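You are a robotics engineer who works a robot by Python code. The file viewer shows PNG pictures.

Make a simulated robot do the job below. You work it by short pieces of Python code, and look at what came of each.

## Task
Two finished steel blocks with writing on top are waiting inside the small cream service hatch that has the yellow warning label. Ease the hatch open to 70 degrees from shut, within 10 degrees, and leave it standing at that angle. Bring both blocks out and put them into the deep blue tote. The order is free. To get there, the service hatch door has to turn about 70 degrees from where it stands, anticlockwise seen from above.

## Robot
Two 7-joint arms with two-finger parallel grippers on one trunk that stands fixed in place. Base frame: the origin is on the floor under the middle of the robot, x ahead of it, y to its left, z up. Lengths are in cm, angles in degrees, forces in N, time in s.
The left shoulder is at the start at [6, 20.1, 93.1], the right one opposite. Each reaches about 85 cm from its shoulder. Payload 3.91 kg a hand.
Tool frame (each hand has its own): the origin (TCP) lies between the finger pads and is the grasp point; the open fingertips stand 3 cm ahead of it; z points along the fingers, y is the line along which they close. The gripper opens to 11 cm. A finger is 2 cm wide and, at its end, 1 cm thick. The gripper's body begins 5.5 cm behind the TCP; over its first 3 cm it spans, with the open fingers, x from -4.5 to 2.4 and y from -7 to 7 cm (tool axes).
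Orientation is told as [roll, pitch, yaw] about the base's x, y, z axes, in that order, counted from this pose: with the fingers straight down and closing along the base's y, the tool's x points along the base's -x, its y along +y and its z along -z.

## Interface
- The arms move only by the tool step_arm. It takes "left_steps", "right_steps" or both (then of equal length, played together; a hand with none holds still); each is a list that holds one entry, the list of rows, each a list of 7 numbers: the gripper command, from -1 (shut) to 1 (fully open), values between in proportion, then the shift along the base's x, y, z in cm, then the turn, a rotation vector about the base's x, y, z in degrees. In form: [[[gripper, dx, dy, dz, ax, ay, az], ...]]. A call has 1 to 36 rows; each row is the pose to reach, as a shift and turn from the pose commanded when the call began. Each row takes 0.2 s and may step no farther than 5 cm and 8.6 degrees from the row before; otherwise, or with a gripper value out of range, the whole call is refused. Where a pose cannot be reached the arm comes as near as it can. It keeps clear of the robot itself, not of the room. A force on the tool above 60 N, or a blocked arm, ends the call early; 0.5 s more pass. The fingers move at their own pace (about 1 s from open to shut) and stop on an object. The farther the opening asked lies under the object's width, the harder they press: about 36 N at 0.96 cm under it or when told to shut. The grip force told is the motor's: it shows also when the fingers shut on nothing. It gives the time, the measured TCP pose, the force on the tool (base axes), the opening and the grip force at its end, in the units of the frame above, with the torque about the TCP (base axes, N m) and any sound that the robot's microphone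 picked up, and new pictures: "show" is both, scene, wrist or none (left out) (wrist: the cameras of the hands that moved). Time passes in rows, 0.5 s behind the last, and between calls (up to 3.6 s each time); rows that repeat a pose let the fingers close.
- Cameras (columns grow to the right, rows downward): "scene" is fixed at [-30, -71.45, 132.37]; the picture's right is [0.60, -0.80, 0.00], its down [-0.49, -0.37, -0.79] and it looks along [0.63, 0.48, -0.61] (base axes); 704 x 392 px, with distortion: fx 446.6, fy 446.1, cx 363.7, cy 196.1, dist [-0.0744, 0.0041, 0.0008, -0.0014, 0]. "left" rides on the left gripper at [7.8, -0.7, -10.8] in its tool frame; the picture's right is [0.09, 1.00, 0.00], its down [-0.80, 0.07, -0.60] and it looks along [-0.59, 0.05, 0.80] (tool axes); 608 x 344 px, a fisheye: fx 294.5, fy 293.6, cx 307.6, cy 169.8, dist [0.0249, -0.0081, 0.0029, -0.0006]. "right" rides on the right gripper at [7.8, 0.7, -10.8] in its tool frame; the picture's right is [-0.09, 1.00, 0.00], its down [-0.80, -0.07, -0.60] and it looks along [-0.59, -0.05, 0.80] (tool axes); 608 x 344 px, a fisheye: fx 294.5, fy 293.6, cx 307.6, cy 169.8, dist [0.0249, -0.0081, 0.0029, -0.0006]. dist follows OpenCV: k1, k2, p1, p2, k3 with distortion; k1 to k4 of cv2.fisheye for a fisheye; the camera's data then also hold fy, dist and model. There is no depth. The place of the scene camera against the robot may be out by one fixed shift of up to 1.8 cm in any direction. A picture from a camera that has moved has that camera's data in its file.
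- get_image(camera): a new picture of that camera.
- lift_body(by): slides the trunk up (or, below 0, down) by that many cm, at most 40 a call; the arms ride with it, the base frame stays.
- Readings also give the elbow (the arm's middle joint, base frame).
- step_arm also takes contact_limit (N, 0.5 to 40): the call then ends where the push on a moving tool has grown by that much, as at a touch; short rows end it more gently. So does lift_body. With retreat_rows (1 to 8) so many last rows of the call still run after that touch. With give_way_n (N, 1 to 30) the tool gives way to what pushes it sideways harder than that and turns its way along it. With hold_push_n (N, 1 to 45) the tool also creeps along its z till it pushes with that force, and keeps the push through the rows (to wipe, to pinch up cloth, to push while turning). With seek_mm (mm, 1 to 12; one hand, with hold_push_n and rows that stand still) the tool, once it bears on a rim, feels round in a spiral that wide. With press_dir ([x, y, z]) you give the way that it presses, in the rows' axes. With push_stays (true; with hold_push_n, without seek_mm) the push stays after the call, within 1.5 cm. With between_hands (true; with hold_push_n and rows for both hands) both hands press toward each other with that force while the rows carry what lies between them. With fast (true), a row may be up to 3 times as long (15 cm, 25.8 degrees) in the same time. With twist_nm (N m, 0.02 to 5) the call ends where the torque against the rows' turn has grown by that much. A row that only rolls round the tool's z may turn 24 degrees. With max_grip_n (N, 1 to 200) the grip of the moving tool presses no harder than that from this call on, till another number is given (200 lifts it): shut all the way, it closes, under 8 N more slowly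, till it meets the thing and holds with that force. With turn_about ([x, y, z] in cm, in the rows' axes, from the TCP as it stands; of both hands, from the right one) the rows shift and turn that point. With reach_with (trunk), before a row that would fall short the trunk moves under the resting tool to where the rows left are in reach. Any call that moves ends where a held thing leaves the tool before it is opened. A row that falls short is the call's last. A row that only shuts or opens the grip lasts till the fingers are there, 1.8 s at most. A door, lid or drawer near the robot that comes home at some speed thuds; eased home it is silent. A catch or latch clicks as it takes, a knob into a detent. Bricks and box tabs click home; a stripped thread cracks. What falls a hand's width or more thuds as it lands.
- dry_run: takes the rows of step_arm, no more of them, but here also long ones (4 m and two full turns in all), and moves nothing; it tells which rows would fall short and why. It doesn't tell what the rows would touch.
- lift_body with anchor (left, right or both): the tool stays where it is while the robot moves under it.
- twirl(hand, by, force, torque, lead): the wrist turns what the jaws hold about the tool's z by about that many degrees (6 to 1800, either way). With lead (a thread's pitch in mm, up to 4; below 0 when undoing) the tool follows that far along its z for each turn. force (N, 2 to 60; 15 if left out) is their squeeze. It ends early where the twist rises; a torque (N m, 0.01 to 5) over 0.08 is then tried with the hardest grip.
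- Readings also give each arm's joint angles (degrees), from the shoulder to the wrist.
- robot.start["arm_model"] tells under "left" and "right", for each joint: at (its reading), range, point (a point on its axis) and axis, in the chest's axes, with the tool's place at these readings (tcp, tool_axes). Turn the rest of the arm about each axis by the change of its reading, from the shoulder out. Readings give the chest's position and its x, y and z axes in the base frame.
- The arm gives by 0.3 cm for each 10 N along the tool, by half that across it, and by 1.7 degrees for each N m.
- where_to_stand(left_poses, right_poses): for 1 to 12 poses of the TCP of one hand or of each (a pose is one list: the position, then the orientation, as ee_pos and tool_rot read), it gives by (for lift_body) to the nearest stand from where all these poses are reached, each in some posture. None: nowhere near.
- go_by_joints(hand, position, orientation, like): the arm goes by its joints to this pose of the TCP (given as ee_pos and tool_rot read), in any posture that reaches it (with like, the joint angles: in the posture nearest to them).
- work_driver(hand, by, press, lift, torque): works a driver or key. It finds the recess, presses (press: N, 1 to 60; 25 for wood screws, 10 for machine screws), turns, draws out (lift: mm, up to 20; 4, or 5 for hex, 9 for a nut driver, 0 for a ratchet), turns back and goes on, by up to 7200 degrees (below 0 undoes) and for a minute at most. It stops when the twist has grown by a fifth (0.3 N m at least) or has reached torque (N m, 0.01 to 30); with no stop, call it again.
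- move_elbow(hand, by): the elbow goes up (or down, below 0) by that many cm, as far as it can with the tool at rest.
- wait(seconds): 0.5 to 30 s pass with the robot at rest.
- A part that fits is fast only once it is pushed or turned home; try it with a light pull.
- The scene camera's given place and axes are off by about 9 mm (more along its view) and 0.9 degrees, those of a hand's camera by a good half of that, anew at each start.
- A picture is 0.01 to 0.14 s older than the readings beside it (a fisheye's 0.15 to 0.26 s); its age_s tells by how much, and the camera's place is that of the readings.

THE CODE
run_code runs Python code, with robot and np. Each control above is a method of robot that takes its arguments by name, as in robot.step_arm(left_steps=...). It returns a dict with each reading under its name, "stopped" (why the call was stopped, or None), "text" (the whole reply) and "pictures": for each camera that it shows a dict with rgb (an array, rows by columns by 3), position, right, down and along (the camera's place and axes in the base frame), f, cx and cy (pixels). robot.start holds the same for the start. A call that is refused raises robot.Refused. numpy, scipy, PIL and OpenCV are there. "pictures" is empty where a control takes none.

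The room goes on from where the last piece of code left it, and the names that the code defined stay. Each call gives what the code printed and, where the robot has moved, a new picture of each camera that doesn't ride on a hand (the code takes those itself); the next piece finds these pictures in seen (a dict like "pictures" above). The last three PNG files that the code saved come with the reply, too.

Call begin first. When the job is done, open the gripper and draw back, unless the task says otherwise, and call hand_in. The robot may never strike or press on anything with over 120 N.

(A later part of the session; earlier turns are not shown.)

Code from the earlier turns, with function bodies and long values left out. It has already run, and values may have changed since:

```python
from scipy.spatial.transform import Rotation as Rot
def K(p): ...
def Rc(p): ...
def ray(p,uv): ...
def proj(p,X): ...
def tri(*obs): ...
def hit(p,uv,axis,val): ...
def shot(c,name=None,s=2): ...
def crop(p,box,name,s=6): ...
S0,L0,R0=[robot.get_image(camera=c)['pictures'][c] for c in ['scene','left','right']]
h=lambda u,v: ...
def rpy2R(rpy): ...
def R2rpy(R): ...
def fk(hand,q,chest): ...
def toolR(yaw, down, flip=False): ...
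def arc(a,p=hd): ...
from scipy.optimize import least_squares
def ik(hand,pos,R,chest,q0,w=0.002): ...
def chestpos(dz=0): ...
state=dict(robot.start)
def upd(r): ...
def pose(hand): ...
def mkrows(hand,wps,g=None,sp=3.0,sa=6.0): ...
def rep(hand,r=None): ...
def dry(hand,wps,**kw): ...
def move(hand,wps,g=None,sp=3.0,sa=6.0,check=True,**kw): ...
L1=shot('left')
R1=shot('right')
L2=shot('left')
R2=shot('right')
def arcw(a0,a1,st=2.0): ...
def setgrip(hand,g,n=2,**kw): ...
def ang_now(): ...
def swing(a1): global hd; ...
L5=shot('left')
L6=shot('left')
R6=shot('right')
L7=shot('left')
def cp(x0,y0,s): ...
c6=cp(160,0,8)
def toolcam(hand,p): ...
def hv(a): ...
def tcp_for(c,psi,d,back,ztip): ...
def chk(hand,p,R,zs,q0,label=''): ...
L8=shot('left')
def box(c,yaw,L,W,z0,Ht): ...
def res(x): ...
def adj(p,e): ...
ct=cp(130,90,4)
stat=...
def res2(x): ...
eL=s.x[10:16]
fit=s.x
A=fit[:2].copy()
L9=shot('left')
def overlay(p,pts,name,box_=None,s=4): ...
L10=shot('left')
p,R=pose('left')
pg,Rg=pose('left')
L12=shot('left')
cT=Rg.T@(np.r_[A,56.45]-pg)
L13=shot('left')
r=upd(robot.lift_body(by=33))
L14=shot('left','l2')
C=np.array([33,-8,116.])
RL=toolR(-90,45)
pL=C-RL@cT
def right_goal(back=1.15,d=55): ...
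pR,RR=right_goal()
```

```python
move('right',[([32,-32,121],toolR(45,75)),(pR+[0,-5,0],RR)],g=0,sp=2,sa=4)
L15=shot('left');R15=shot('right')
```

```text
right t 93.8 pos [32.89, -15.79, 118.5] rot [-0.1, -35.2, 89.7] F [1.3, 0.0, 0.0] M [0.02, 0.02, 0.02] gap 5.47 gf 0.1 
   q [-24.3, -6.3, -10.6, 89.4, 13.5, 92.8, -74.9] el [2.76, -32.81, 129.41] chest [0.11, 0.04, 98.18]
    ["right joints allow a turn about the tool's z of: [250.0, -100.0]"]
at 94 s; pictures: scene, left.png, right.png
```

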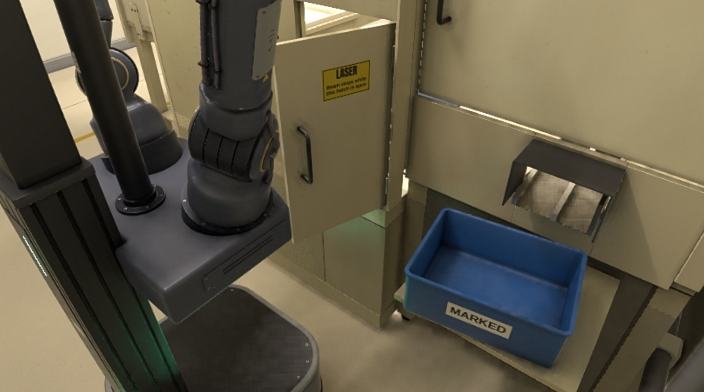

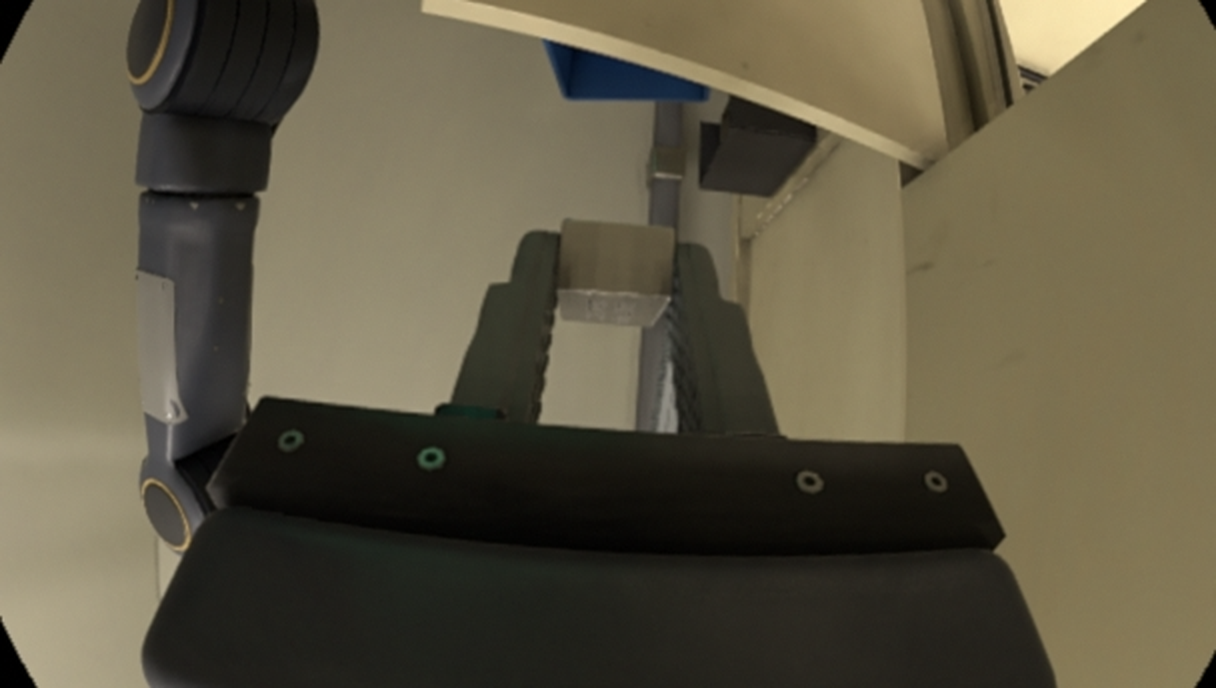

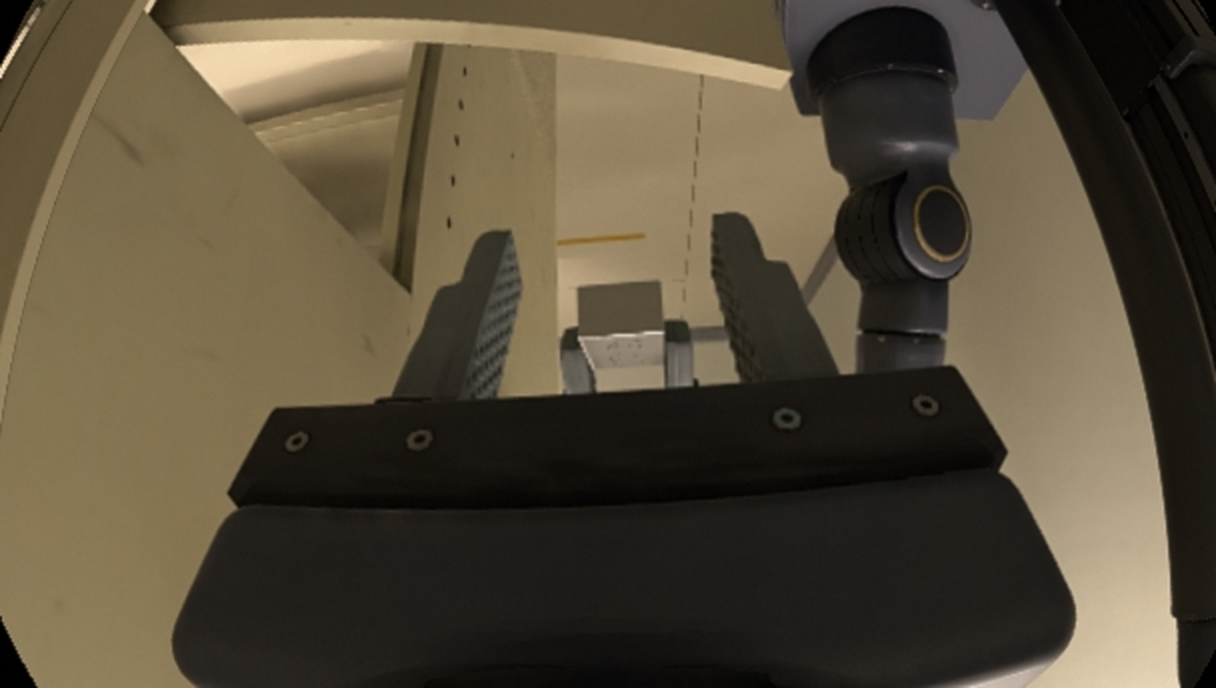

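```python
TR=toolcam('right',R15)
fingR=[([1,-5.5,3],ct(318,119)),([-1,-5.5,3],ct(352,232)),([1,5.5,3],ct(1094,58)),([-1,5.5,3],ct(1088,180)),([1,-2.73,3],h(511,230)),([1,2.73,3],h(713,214))]
adjv=lambda v:[(adj(p,eL),uv) for p,uv in v]
Xbb=tri(*adjv(stat['bb']))[0];Xtb=tri(*adjv(stat['tb']))[0];Xh=[tri(*adjv(stat[k]))[0] for k in('hole1','hole2','hole3')]
obsR=[(R0,Xbb,h(1039,205)),(R0,Xtb,h(1122,275)),(R0,Xh[0],h(1106,178)),(R0,Xh[1],h(1136,199)),(R0,Xh[2],h(1169,223)),
(R1,Xh[0],h(827,66)),(R1,Xh[1],h(845,147)),(R2,Xh[0],h(918,16)),(R2,Xh[1],h(952,126)),(R2,Xh[2],h(983,258))]
def res3(e):
    o=[]
    for X,uv in fingR: o+=list(0.7*(proj(adj(TR,e),X)[0]-uv))
    for p,X,uv in obsR: o+=list(0.5*(proj(adj(p,e),X)[0]-uv))
    return np.r_[o,e[:3]/0.35,e[3:]/0.4]
s=least_squares(res3,np.zeros(6),loss='soft_l1');eR=s.x;print(eR,s.fun.round(1))
def heldbox():
    p,R=pose('left');c=p+R@cT;return list(box(c[:2],-90,4.26,2.9,c[2]-0.95,1.9).values())
overlay(adj(R15,eR),heldbox(),'a',(220,90,400,210),7)
```

```text
[ 0.11  0.41 -0.77  0.06 -0.27 -0.06] [ 0.2  0.1 -0.   0.7 -0.3 -0.1 -1.   0.   0.4 -0.3 -1.4 -0.3 -0.9  0.1 -0.4  0.1 -0.  -0.2 -0.1 -0.3 -0.  -0.2  0.9  0.7  0.7  0.6  1.  -0.3  1.1
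 -0.5  1.3  0.2  0.3  1.2 -2.2  0.2 -0.7 -0.2]
at 94 s; pictures: a.png
```

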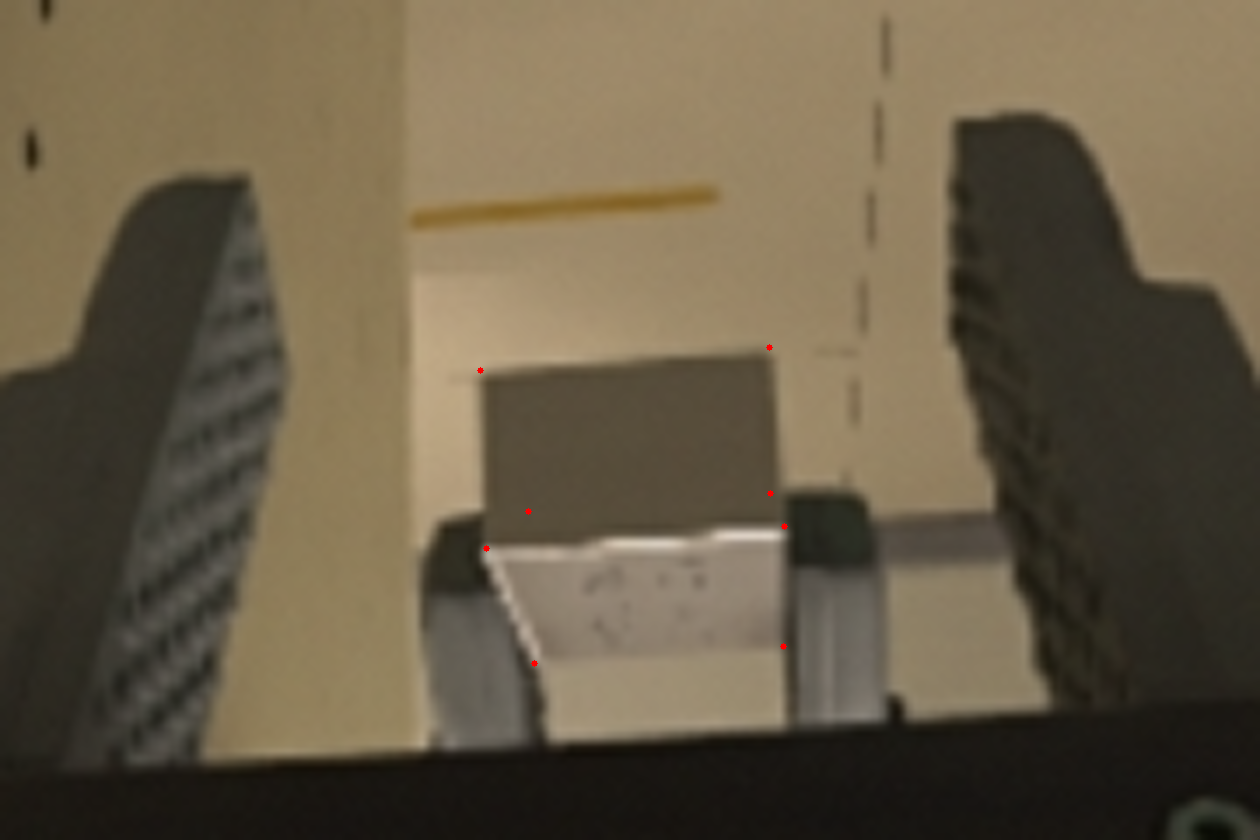

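```python
pR,RR=right_goal(back=1.1)
move('right',[(pR,RR)],sp=0.5,contact_limit=4)
rep('left')
L16=shot('left');R16=shot('right')
overlay(adj(R16,eR),heldbox(),'a',(220,90,400,210),7)
```

```text
right t 96.4 pos [32.97, -10.71, 118.41] rot [0.1, -35.1, 90.1] F [0.2, 0.5, 0.3] M [0.02, 0.03, 0.0] gap 5.47 gf 0.0 
   q [-27.5, -3.7, -5.7, 90.4, 13.6, 87.7, -68.2] el [4.04, -32.84, 129.67] chest [0.12, 0.06, 98.18]
    ["right joints allow a turn about the tool's z of: [240.0, -100.0]"]
left t 96.4 pos [33.01, -4.9, 118.18] rot [-0.2, -45.1, -89.8] F [-0.7, -0.5, -2.6] M [0.07, 0.0, -0.02] gap 2.95 gf 35.4 
   q [-15.0, 7.1, 26.6, 92.5, 17.1, 65.2, -54.0] el [9.99, 30.56, 130.25] chest [0.12, 0.06, 98.18]
at 96 s; pictures: scene, left.png, right.png, a.png
```

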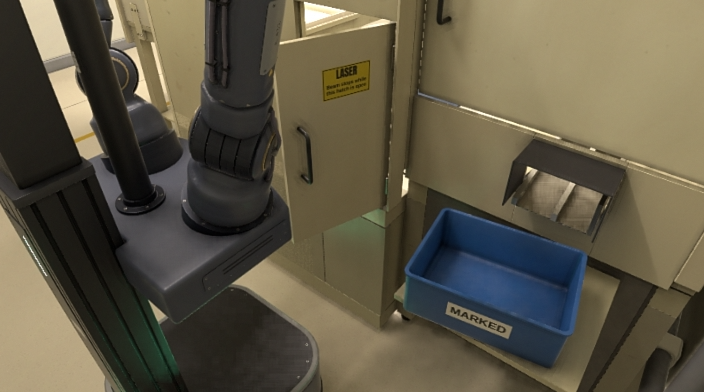

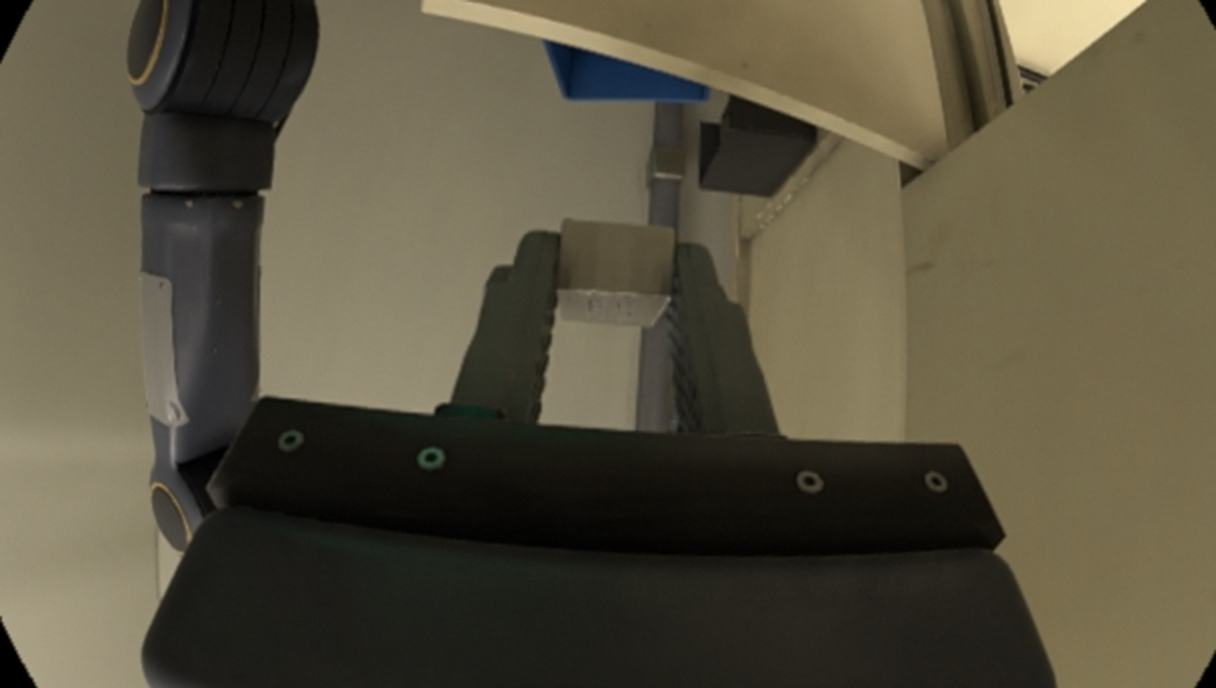

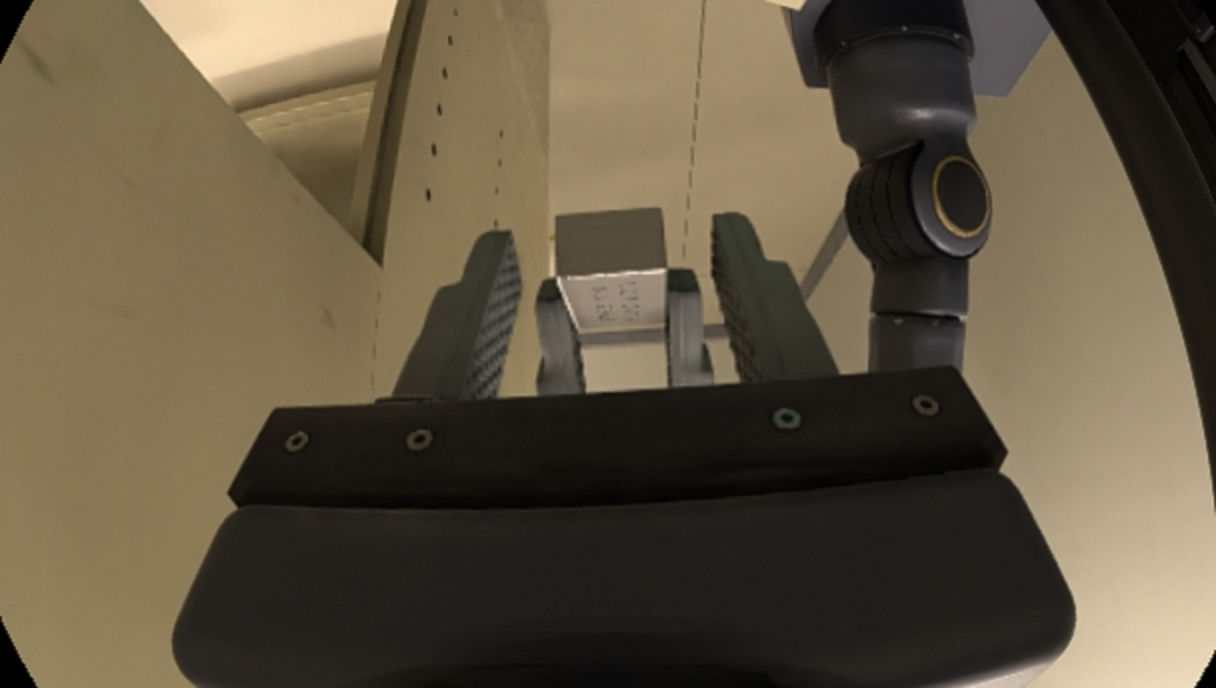

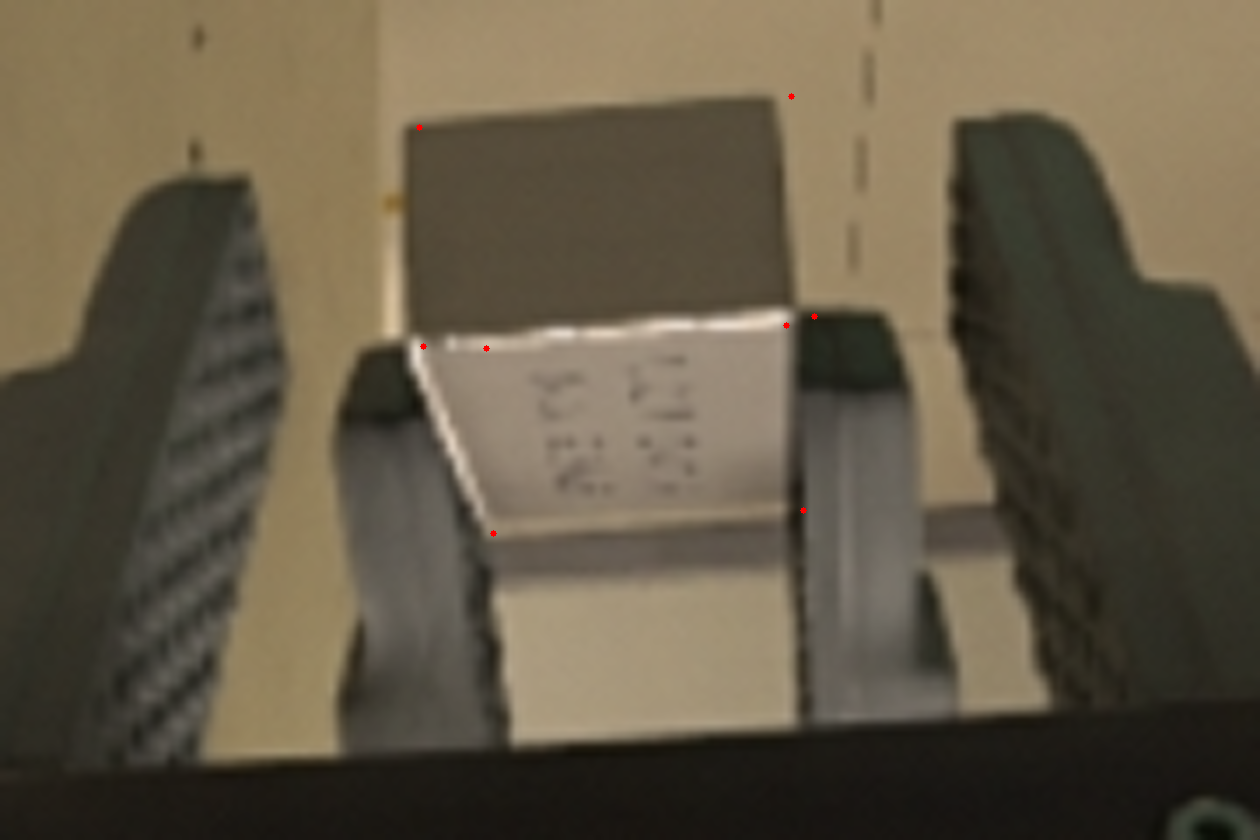

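```python
setgrip('right',-0.3,2)
setgrip('right',-1,3);rep('left')
R17=shot('right')
```

```text
right t 97.4 pos [32.95, -10.73, 118.45] rot [0.1, -35.1, 90.0] F [0.3, 0.1, 0.4] M [0.02, 0.02, 0.0] gap 3.88 gf 0.2 
   q [-27.5, -3.7, -5.7, 90.3, 13.7, 87.8, -68.2] el [4.04, -32.84, 129.67] chest [0.11, 0.05, 98.18]
    ["right joints allow a turn about the tool's z of: [240.0, -100.0]"]
right t 98.6 pos [32.99, -10.74, 118.43] rot [-0.2, -34.7, 90.3] F [1.2, 1.0, 0.6] M [0.0, -0.04, -0.02] gap 2.95 gf 35.9 
   q [-27.6, -3.7, -5.5, 90.3, 13.1, 87.7, -68.0] el [4.04, -32.84, 129.67] chest [0.12, 0.05, 98.18]
    ["right joints allow a turn about the tool's z of: [240.0, -100.0]"]
left t 98.6 pos [32.97, -4.91, 118.21] rot [-0.2, -45.3, -89.9] F [-1.9, -0.5, -1.1] M [0.08, 0.0, -0.08] gap 2.95 gf 35.8 
   q [-14.9, 7.1, 26.6, 92.5, 17.3, 65.3, -54.1] el [9.99, 30.56, 130.25] chest [0.12, 0.05, 98.18]
at 99 s; pictures: scene, right.png
```

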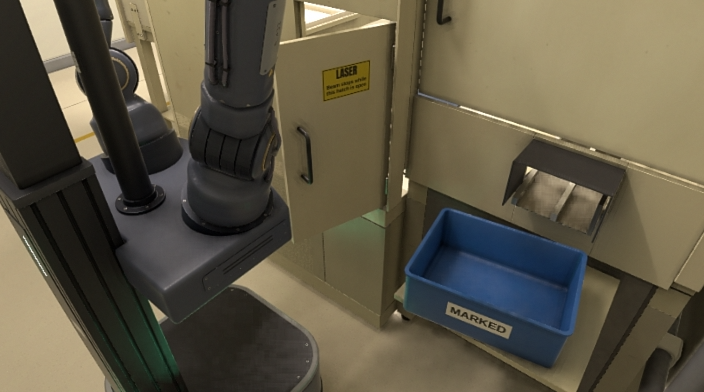

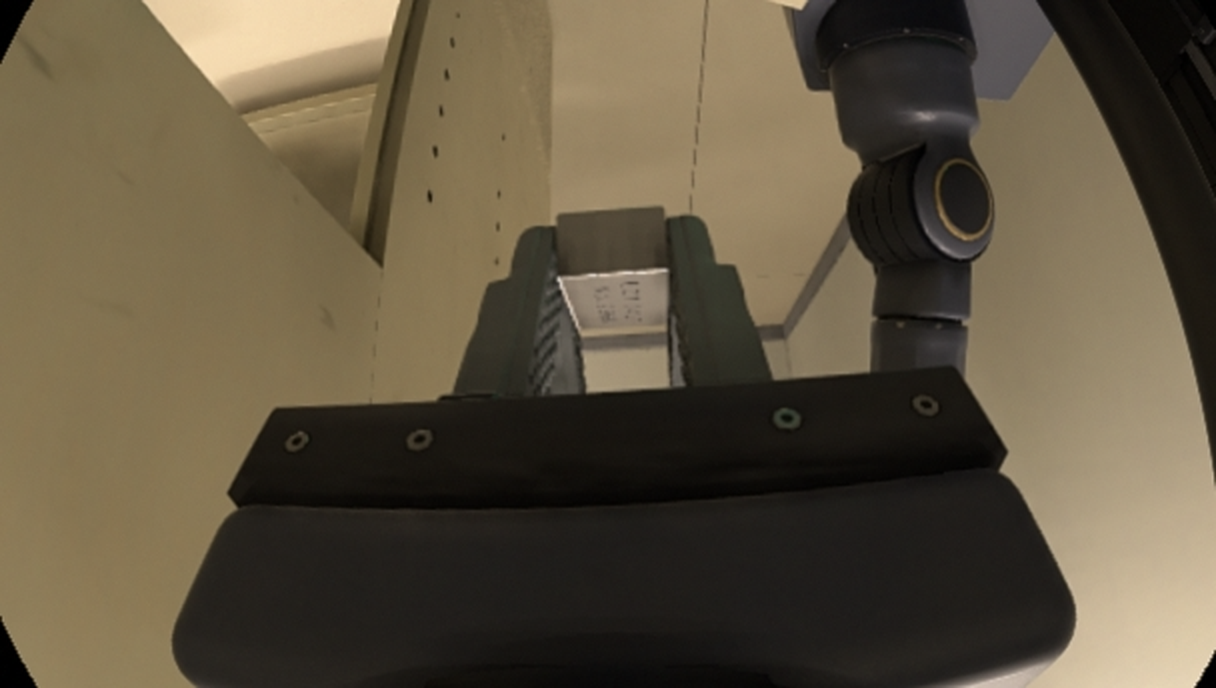

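```python
p,R=pose('left');cw=p+R@cT;p2,R2_=pose('right');cTR=R2_.T@(cw-p2);print(cTR)
setgrip('left',0,3)
move('left',[(p+[0,5,0.5],None),([34,14,117],toolR(-60,45))],sp=1.5)
rep('right')
R18=shot('right')
aR=lambda p:adj(p,eR)
print('tote FL',*tri((aR(R0),h(510,105)),(aR(R6),h(631,238)),(S0,h(890,418))))
print('tote FR',*tri((aR(R0),h(230,210)),(aR(R6),h(236,274)),(adj(L15,eL),h(708,99))))
print('tote NR',*tri((aR(R0),h(138,3)),(adj(L15,eL),h(563,98)),(adj(L1,eL),h(105,226))))
print('tote NL',*tri((adj(L1,eL),h(120,149)),(adj(L2,eL),h(61,271)),(S0,h(812,543))))
print('floor FR',*tri((aR(R0),h(275,163)),(aR(R6),h(291,200)),(S0,h(1133,570))))
print('hood top front R',*tri((aR(R0),h(131,290)),(aR(R6),h(124,412)),(S0,h(1229,390))))
print('hood top front L',*tri((aR(R0),h(326,257)),(S0,h(1027,322))))
print('hood low front L',*tri((aR(R0),h(381,190)),(aR(R6),h(453,317)),(S0,h(1005,410))))
```

```text
[-1.02  0.03  3.41]
left t 100.8 pos [33.05, -4.97, 118.2] rot [-0.3, -45.2, -89.8] F [0.4, -0.2, 0.2] M [0.0, 0.04, 0.0] gap 5.55 gf 0.2 
   q [-15.0, 7.1, 26.7, 92.5, 17.2, 65.3, -54.0] el [9.99, 30.56, 130.25] chest [0.11, 0.05, 98.18]
    ["left joints allow a turn about the tool's z of: [120.0, -230.0]"]
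left t 104.2 pos [33.91, 13.82, 117.14] rot [0.4, -44.7, -60.1] F [0.2, 0.3, 0.2] M [-0.03, 0.01, 0.0] gap 5.55 gf 0.0 
   q [0.5, -17.6, 11.0, 105.0, 19.6, 68.0, -56.7] el [-4.34, 31.08, 128.45] chest [0.08, 0.08, 98.18]
    ["left joints allow a turn about the tool's z of: [130.0, -270.0]"]
right t 104.2 pos [32.93, -10.71, 118.43] rot [-0.2, -34.7, 90.4] F [0.8, 0.3, 0.5] M [-0.08, 0.0, 0.02] gap 2.95 gf 36.2 
   q [-27.6, -3.7, -5.5, 90.3, 13.1, 87.8, -68.0] el [4.04, -32.84, 129.67] chest [0.08, 0.08, 98.18]
tote FL [ 42.91 -39.75  69.82] [0.33 0.42 0.56]
tote FR [ 48.07 -69.46  70.14] [0.28 0.13 0.39]
tote NR [ 26.27 -70.97  71.8 ] [0.21 0.2  0.4 ]
tote NL [ 21.27 -43.34  70.88] [0.69 0.21 0.77]
floor FR [ 46.55 -68.56  60.51] [0.26 0.24 0.48]
hood top front R [ 47.3  -70.1   84.92] [0.14 0.17 0.27]
hood top front L [ 47.29 -50.81  84.55] [0.33 0.33]
hood low front L [ 47.35 -50.81  73.6 ] [0.17 0.5  0.61]
at 104 s; pictures: scene, right.png
```

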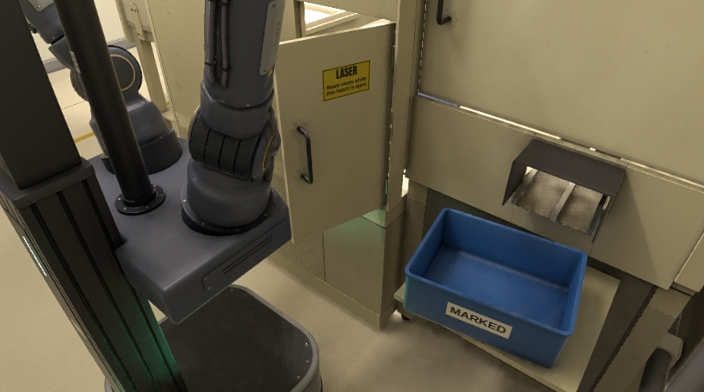

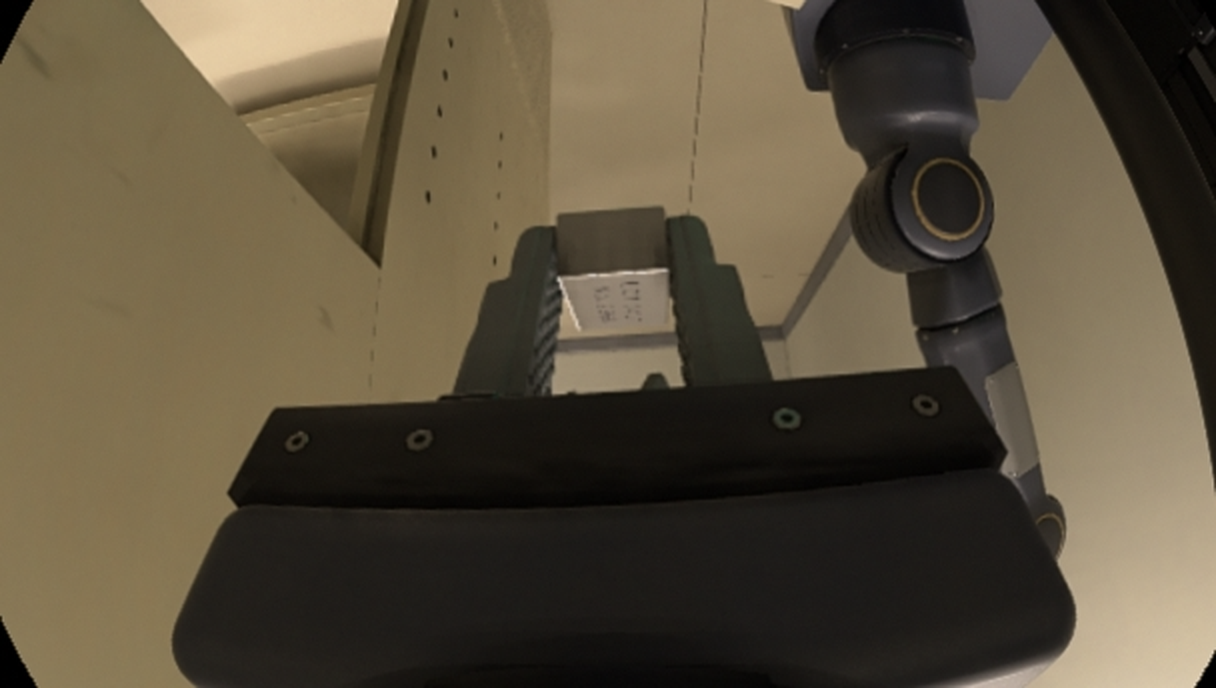

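```python
TC=np.array([34.5,-56.1]);Tpsi=-80.3
move('right',[([33,-30,118],toolR(60,55)),([36,-45,113],toolR(0,55))],sp=2,sa=4)
r=upd(robot.lift_body(by=-18));rep('right',r)
move('right',[([35.5,-58,88],toolR(Tpsi,55))],sp=2,sa=4)
R19=shot('right')
```

```text
right t 109.6 pos [36.14, -45.06, 112.97] rot [-0.1, -35.1, 0.0] F [-0.1, 0.4, 0.4] M [-0.02, 0.05, -0.03] gap 2.95 gf 35.7 
   q [5.2, -16.2, -20.2, 94.8, -6.0, 60.6, -31.9] el [-3.24, -30.45, 129.09] chest [0.06, 0.03, 98.18]
    ["right joints allow a turn about the tool's z of: [220.0, -180.0]"]
right t 112.3 pos [36.09, -44.9, 95.13] rot [-0.2, -35.1, 0.1] F [-0.5, -0.6, -0.3] M [0.05, 0.01, 0.03] gap 2.95 gf 35.9 
   q [3.4, -16.5, -21.5, 95.1, -6.8, 60.4, -31.4] el [-3.71, -30.85, 111.3] chest [0.03, -0.09, 80.53]
right t 117.4 pos [35.61, -58.18, 87.94] rot [0.3, -35.1, -80.6] F [-0.4, -0.9, 0.0] M [0.03, 0.01, 0.03] gap 2.95 gf 36.1 
   q [26.8, 1.3, -4.1, 92.4, -50.0, 57.1, 65.5] el [6.68, -31.96, 112.28] chest [0.05, -0.09, 80.52]
    ["right joints allow a turn about the tool's z of: [100.0, -230.0]"]
at 117 s; pictures: scene, right.png
```

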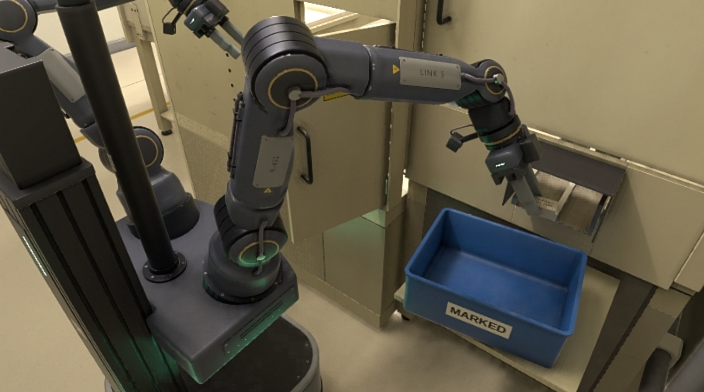

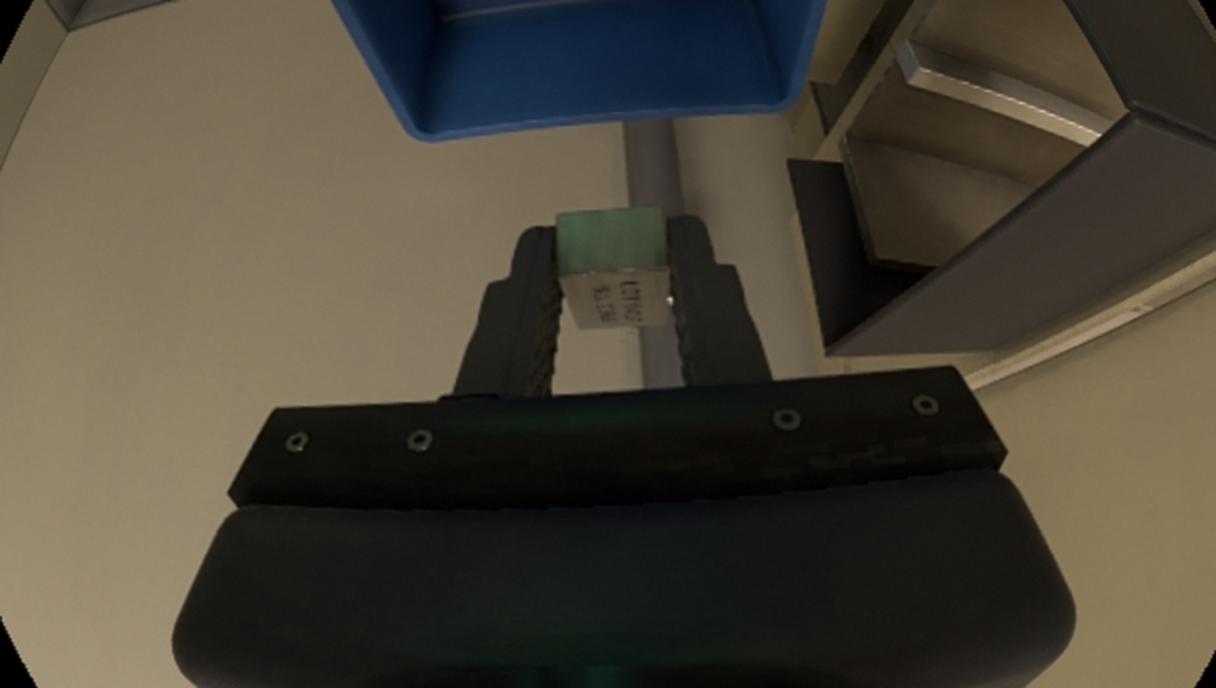

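```python
print('FR',*tri((aR(R0),h(230,210)),(aR(R6),h(236,274)),(aR(R19),h(790,108))))
print('NR',*tri((aR(R0),h(138,3)),(adj(L15,eL),h(563,98)),(aR(R19),h(420,139))))
print('floor NR',*tri((aR(R19),h(443,20)),(S0,h(1108,690))))
def place_pose(s,lat=0,zf=60.0):
    R=toolR(Tpsi,55);c=np.r_[TC,zf+0.95]+s*hv(Tpsi)+lat*hv(Tpsi+90);return c-R@cTR,R
pP,RP=place_pose(10.5);print(pP)
move('right',[(pP+[0,0,12],RP)],sp=1.5,contact_limit=8)
R20=shot('right')
```

```text
FR [ 47.46 -68.57  71.32] [0.24 0.36 0.47]
NR [ 26.27 -72.12  71.15] [0.48 0.26 0.64]
floor NR [ 27.69 -70.95  62.61] [0.23 0.23]
[ 35.77 -63.7   63.16]
right t 123.4 pos [35.65, -63.76, 75.08] rot [0.1, -34.9, -80.3] F [-0.7, -0.2, -0.1] M [0.1, 0.05, 0.02] gap 2.95 gf 36.1 
   q [34.0, 15.1, -11.4, 95.8, -54.6, 35.5, 71.7] el [13.25, -35.99, 109.4] chest [0.07, -0.11, 80.52]
    ["right joints allow a turn about the tool's z of: [190.0, -250.0]"]
at 123 s; pictures: scene, right.png
```

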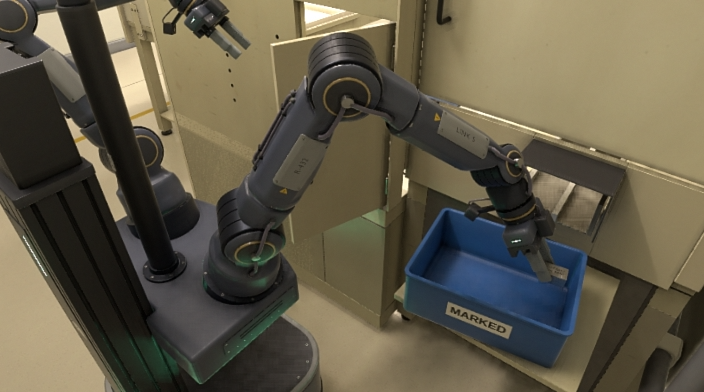

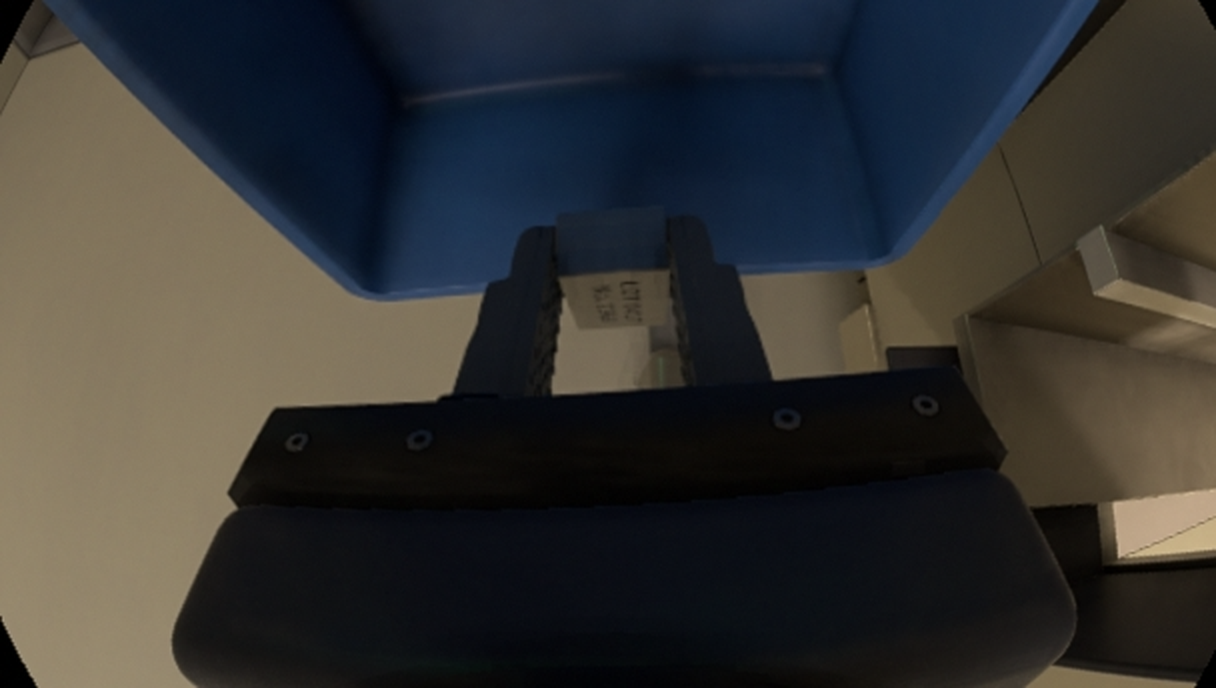

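```python
def tl(X): return np.r_[(X[:2]-TC)@hv(Tpsi)[:2],(X[:2]-TC)@hv(Tpsi+90)[:2],X[2]]
for k,v in {'FR':[(aR(R6),h(236,274)),(aR(R19),h(790,108)),(aR(R20),h(897,261))],
 'NR':[(aR(R19),h(420,139)),(aR(R20),h(365,298)),(adj(L15,eL),h(563,98))],
 'floorNR':[(aR(R19),h(443,20)),(aR(R20),h(402,104))],
 'floorFR':[(aR(R6),h(291,200)),(aR(R20),h(828,69)),(aR(R0),h(275,163))]}.items():
    X,e=tri(*v);print(k,X,e,tl(X))
print('FL',tl(np.array([42.9,-39.75,70])),'NL',tl(np.array([21.3,-43.3,70])))
```

```text
FR [ 47.9  -69.1   70.88] [0.44 0.37 0.19] [15.07 11.02 70.88]
NR [ 26.09 -74.19  69.96] [0.3  0.11 0.23] [ 16.42 -11.34  69.96]
floorNR [ 27.05 -72.63  60.3 ] [0.04 0.04] [ 15.04 -10.13  60.3 ]
floorFR [ 46.43 -68.01  61.62] [0.22 0.26 0.08] [13.75  9.75 61.62]
FL [-14.7   11.03  70.  ] NL [-14.84 -10.85  70.  ]
at 123 s; pictures: none, as the robot has not moved
```

```python
r=move('right',[(pP+[0,0,3],RP)],sp=0.6,contact_limit=4)
if not r['stopped']:
    r=move('right',[(pP+[0,0,-2.5],RP)],sp=0.2,contact_limit=4)
p,R=pose('right');print('block bottom',(p+R@cTR)[2]-0.95)
R21=shot('right')
```

```text
right t 127.3 pos [35.79, -63.6, 66.22] rot [0.1, -35.0, -80.2] F [0.7, -0.2, 0.6] M [0.05, 0.01, -0.01] gap 2.95 gf 36.1 
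   q [32.9, 25.3, -17.1, 98.9, -67.9, 24.8, 89.5] el [18.31, -38.03, 106.69] chest [0.12, -0.13, 80.3]
    ["right joints allow a turn about the tool's z of: [190.0, -260.0]"]
right t 130.9 pos [35.76, -63.55, 63.82] rot [-0.1, -35.2, -80.1] F [0.1, 0.8, 1.0] M [-0.09, 0.04, -0.02] gap 2.95 gf 35.8 
   q [31.6, 28.9, -20.5, 99.2, -72.9, 21.4, 96.4] el [19.92, -38.62, 104.93] chest [0.12, -0.11, 80.3]
   STOPPED stopped in row 15 (right hand): the force on the tool changed by as much as was asked; the commanded pose now lies on the row's line, as far along as the tool got
    ["right joints allow a turn about the tool's z of: [200.0, -270.0]", "stopped in row 15 (right hand): the force on the tool changed by as much as was asked; the commanded pose now lies on the row's line, as far along as the tool got"]
block bottom 60.67148414915319
at 131 s; pictures: scene, right.png
```

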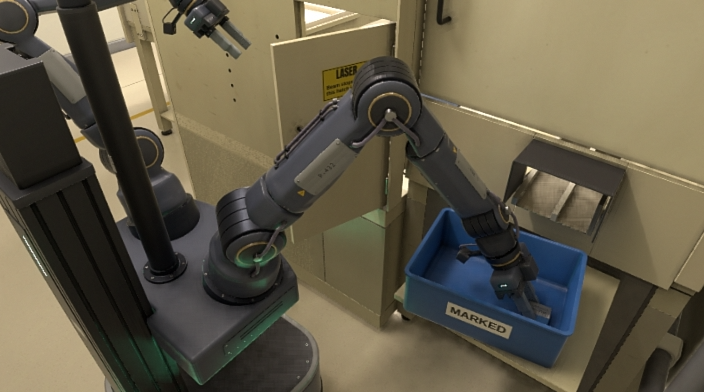

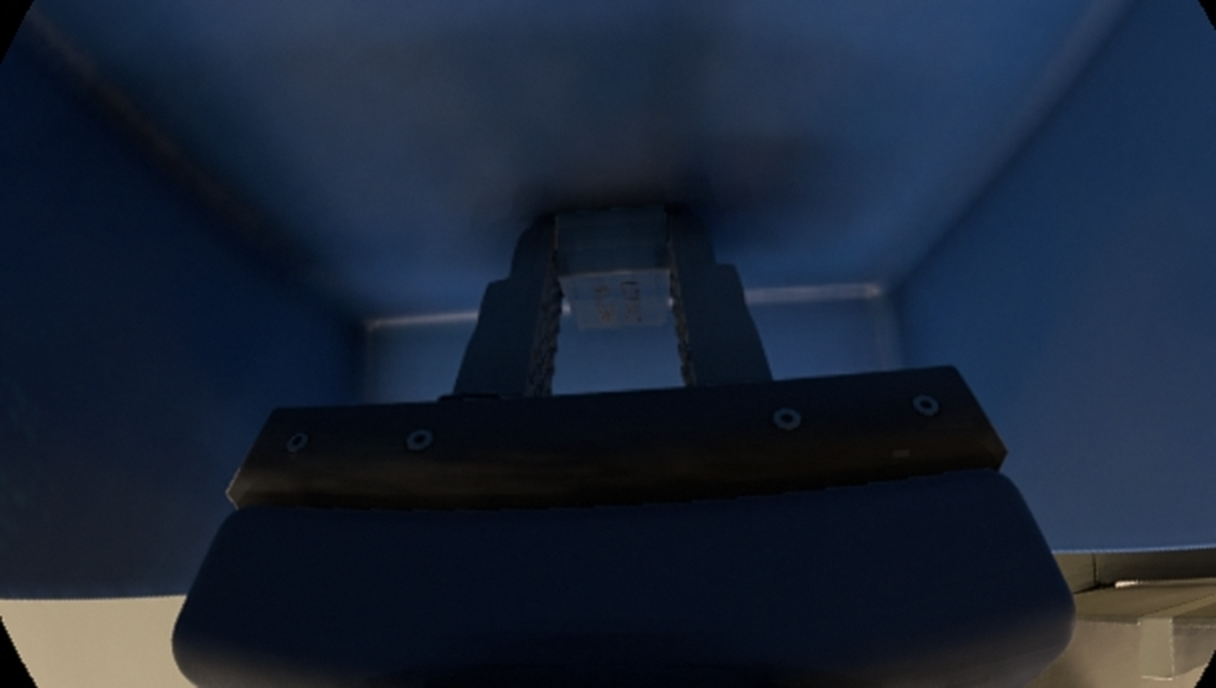

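```python
setgrip('right',0,3)
p,R=pose('right')
move('right',[(p+[0,0,3],None)],sp=0.6,contact_limit=6)
move('right',[(p+[0,0,14],None),([35.5,-58,90],None)],sp=2)
R22=shot('right')
```

```text
right t 132.2 pos [35.77, -63.51, 63.83] rot [-0.1, -35.1, -80.2] F [-0.3, 0.4, -1.0] M [-0.02, 0.02, -0.03] gap 5.52 gf 0.1 
   q [31.6, 28.9, -20.4, 99.2, -72.9, 21.5, 96.3] el [19.92, -38.62, 104.93] chest [0.12, -0.11, 80.31]
    ["right joints allow a turn about the tool's z of: [200.0, -270.0]"]
right t 133.8 pos [35.73, -63.62, 66.79] rot [-0.2, -35.1, -80.2] F [-0.3, 0.6, -0.9] M [0.0, -0.01, 0.0] gap 5.52 gf 0.0 
   q [32.6, 24.7, -17.4, 98.9, -66.9, 25.2, 88.2] el [17.65, -37.79, 106.89] chest [0.12, -0.11, 80.31]
    ["right joints allow a turn about the tool's z of: [190.0, -260.0]"]
right t 137.7 pos [35.53, -58.01, 90.04] rot [-0.1, -35.1, -80.2] F [0.0, 0.6, -0.3] M [0.02, -0.01, 0.0] gap 5.52 gf 0.0 
   q [24.3, 0.5, -5.3, 89.3, -48.9, 61.0, 62.8] el [6.36, -31.78, 112.06] chest [0.1, -0.09, 80.31]
    ["right joints allow a turn about the tool's z of: [110.0, -230.0]"]
at 138 s; pictures: scene, right.png
```

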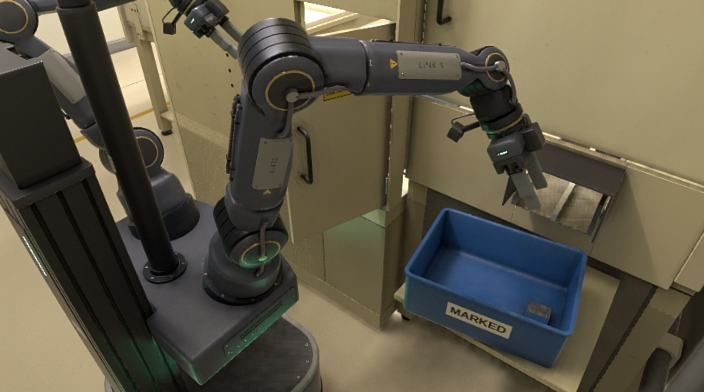

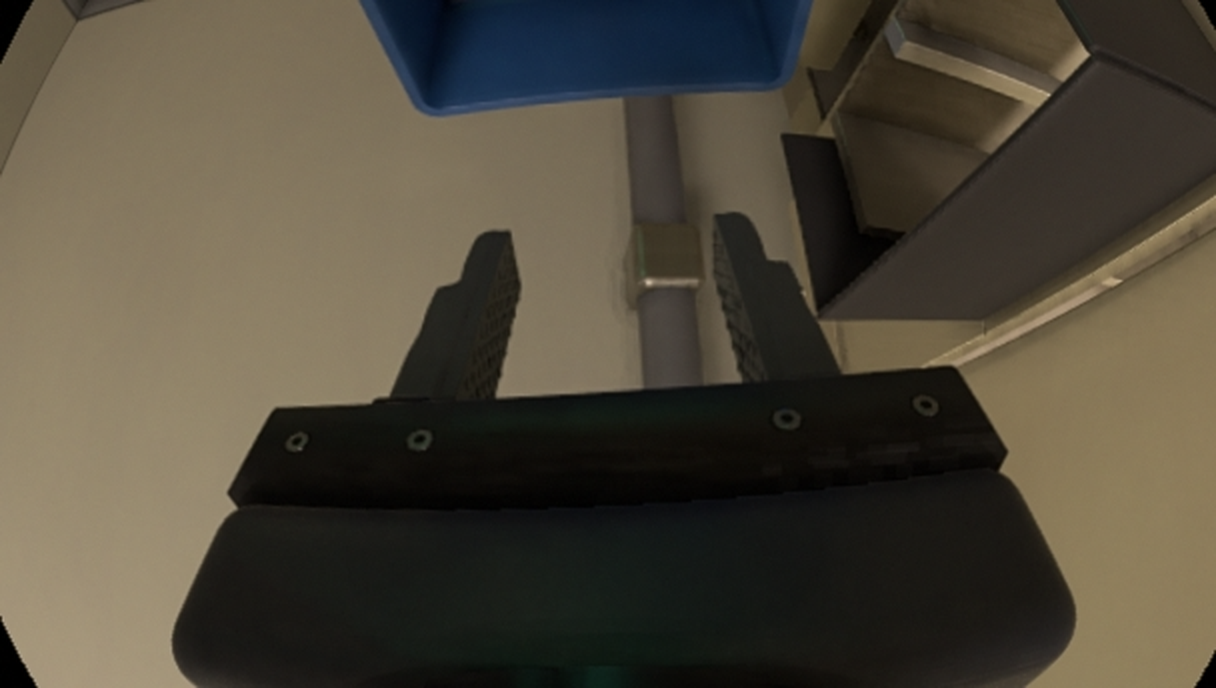

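```python
aL=lambda p:adj(p,eL)
print('cable bend',*tri((aL(L8),h(577,271)),(aL(L9),h(551,331)),(aL(L10),h(549,392)),(aL(L13),h(603,193)),(aL(L6),h(430,185))))
print('cable bend2',*tri((aL(L8),h(523,296)),(aL(L9),h(503,352)),(aL(L10),h(503,414)),(aL(L13),h(570,204)),(aL(L6),h(398,187))))
print('apron corner',*tri((aL(L8),h(560,211)),(aL(L9),h(537,262)),(aL(L13),h(589,162)),(aL(L6),c6(377,635))))
for p,uvs in [(L8,[(430,200),(418,290),(378,160),(347,350)]),(L9,[(398,262),(388,360),(340,215),(320,380)]),(L7,[(332,165),(280,275)]),(L12,[(400,255),(386,400)])]:
    for uv in uvs:
        o,d=ray(aL(p),h(*uv));print(uv,o[:2],round(np.degrees(np.arctan2(d[1],d[0])),1),hit(aL(p),h(*uv),1,-19.7))
print('door top tip',*tri((aL(L14),h(89,176)),(aL(L15),h(423,11)),(aR(R15),h(783,88)),(aL(L5),h(44,610))))
```

```text
cable bend [ 63.89 -16.33  59.22] [0.16 0.13 0.22 0.23 0.14]
cable bend2 [ 62.07 -18.12  60.57] [0.4  0.11 0.32 0.15 0.15]
apron corner [ 65.06 -19.53  54.85] [0.1  0.06 0.13 0.09]
(430, 200) [43.13  5.21] -62.0 [ 56.39 -19.7   56.93]
(418, 290) [43.13  5.21] -61.8 [ 56.47 -19.7   61.53]
(378, 160) [43.13  5.21] -68.0 [ 53.2  -19.7   55.84]
(347, 350) [43.13  5.21] -67.9 [ 53.22 -19.7   64.92]
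(398, 262) [43.63  5.47] -63.1 [ 56.41 -19.7   57.01]
(388, 360) [43.63  5.47] -62.8 [ 56.57 -19.7   61.73]
(340, 215) [43.63  5.47] -69.5 [ 53.02 -19.7   55.58]
(320, 380) [43.63  5.47] -69.1 [ 53.26 -19.7   63.08]
(332, 165) [38.2  -1.61] -44.8 [ 56.42 -19.7   55.69]
(280, 275) [38.2  -1.61] -45.0 [ 56.29 -19.7   63.44]
(400, 255) [43.7   5.02] -62.6 [ 56.5  -19.7   57.56]
(386, 400) [43.7   5.02] -62.3 [ 56.68 -19.7   64.43]
door top tip [ 25.21  -9.19 105.41] [0.06 0.19 0.33 0.44]
at 138 s; pictures: none, as the robot has not moved
```

```python
# door's hinge-side inner edge from horizontal ray crossings
Am=np.zeros((2,2));bm=np.zeros(2)
for p,uv in [(L8,(378,160)),(L8,(347,350)),(L9,(340,215)),(L9,(320,380)),(L7,(316,136)),(L7,(245,340)),(L6,(352,82)),(L12,(345,200))]:
    o,d=ray(aL(p),h(*uv));d=d[:2]/np.linalg.norm(d[:2]);M=np.eye(2)-np.outer(d,d);Am+=M;bm+=M@o[:2]
print('door inner edge',np.linalg.solve(Am,bm), hit(aL(L7),cp(90,0,6)(460,300),2,55.7))
def sdbox(Pn,lo,hi):
    q=np.maximum(np.array(lo)-Pn,Pn-np.array(hi));return np.linalg.norm(np.maximum(q,0),axis=1)+np.minimum(q.max(1),0)
def env(Pn):
    Rd=Rot.from_euler('z',71,degrees=True).as_matrix();D=(Pn-[51.5,-19,0])@Rd
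    return {'door':sdbox(D,[0.2,-0.5,55.5],[1.9,28.5,105.5]),'ljamb':sdbox(Pn,[49.9,9.4,0],[56,60,200]),
     'rwall':sdbox(Pn,[49.9,-25,0],[120,-19.4,200]),'lintel':sdbox(Pn,[49.9,-25,105.5],[56,60,200]),
     'cable':np.minimum(sdbox(Pn,[61,-20,59],[63,-17.6,90]),sdbox(Pn,[62.5,-20,50],[65,-15.8,61]))}
def gb(lo,hi,n=5): return np.array(np.meshgrid(*[np.linspace(a,b,n) for a,b in zip(lo,hi)])).reshape(3,-1).T
def clear(q,ch,gap):
    p,R,J,_=fk('left',q,np.array(ch));g=gap/2
    parts={'fing':(np.r_[gb([-1,g,0.5],[1,g+1,3]),gb([-1,-g-1,0.5],[1,-g,3]),gb([-1,g,-5.5],[1,g+1.7,.5]),gb([-1,-g-1.7,-5.5],[1,-g,.5])]@R.T+p,0),
     'body':(gb([-4.5,-7,-11],[2.4,7,-5.5],7)@R.T+p,0),'cam':(np.array([[7.8,-.7,-11.5]])@R.T+p,3),
     'wrist':(np.linspace(p-12*R[:,2],J[5],5),4.8),'fore':(np.linspace(J[3],J[5],20),4.8)}
    o={}
    for k,(Pn,r_) in parts.items():
        e=env(Pn);kk=min(e,key=lambda a:e[a].min());o[k]=f'{kk}:{e[kk].min()-r_:.1f}'
    return o
def now(): print('   clear',clear(state['left_joint angles'],state['chest position'],state['left_finger_gap']))
B=fit[3:5].copy()
for ps,d in [(-85,60),(-90,60),(-97,60),(-90,55),(-90,65)]:
    p,R=tcp_for(B+[0.3,0],ps,d,0.1,56.2)
    q=chk('left',p,R,80.3,[-20,45,10,80,-20,50,-40],str((ps,d)));print(clear(q,[0.1,0,80.3],6.8))
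```

```text
door inner edge [ 51.92 -16.5 ] [ 52.22 -17.65  55.7 ]
(-85, 60) 80.3 err 0.0 [-12.  73.  20.  65. -17.  39. -55.] el [38. 17. 92.] wr [55. -3. 77.]
{'fing': 'door:0.8', 'body': 'door:0.9', 'cam': 'ljamb:7.6', 'wrist': 'door:5.5', 'fore': 'ljamb:-0.5'}
(-90, 60) 80.3 err 0.0 [-12.  75.  22.  62. -17.  43. -61.] el [38. 17. 91.] wr [56. -3. 77.]
{'fing': 'door:1.2', 'body': 'door:1.5', 'cam': 'ljamb:7.4', 'wrist': 'door:5.7', 'fore': 'ljamb:-1.0'}
(-97, 60) 80.3 err 0.0 [-11.  77.  23.  57. -16.  49. -68.] el [38. 17. 90.] wr [58. -3. 77.]
{'fing': 'cable:1.1', 'body': 'cable:2.1', 'cam': 'ljamb:7.6', 'wrist': 'cable:5.8', 'fore': 'ljamb:-1.6'}
(-90, 55) 80.3 err 0.0 [ -7.  75.  25.  64. -16.  40. -64.] el [38. 19. 90.] wr [56. -2. 75.]
{'fing': 'door:1.2', 'body': 'door:2.3', 'cam': 'ljamb:6.7', 'wrist': 'ljamb:6.2', 'fore': 'ljamb:-2.5'}
(-90, 65) 80.3 err 0.0 [-16.  75.  18.  59. -18.  47. -57.] el [37. 15. 92.] wr [56. -5. 77.]
{'fing': 'door:1.1', 'body': 'door:0.7', 'cam': 'ljamb:8.3', 'wrist': 'door:4.7', 'fore': 'ljamb:0.5'}
at 138 s; pictures: none, as the robot has not moved
```

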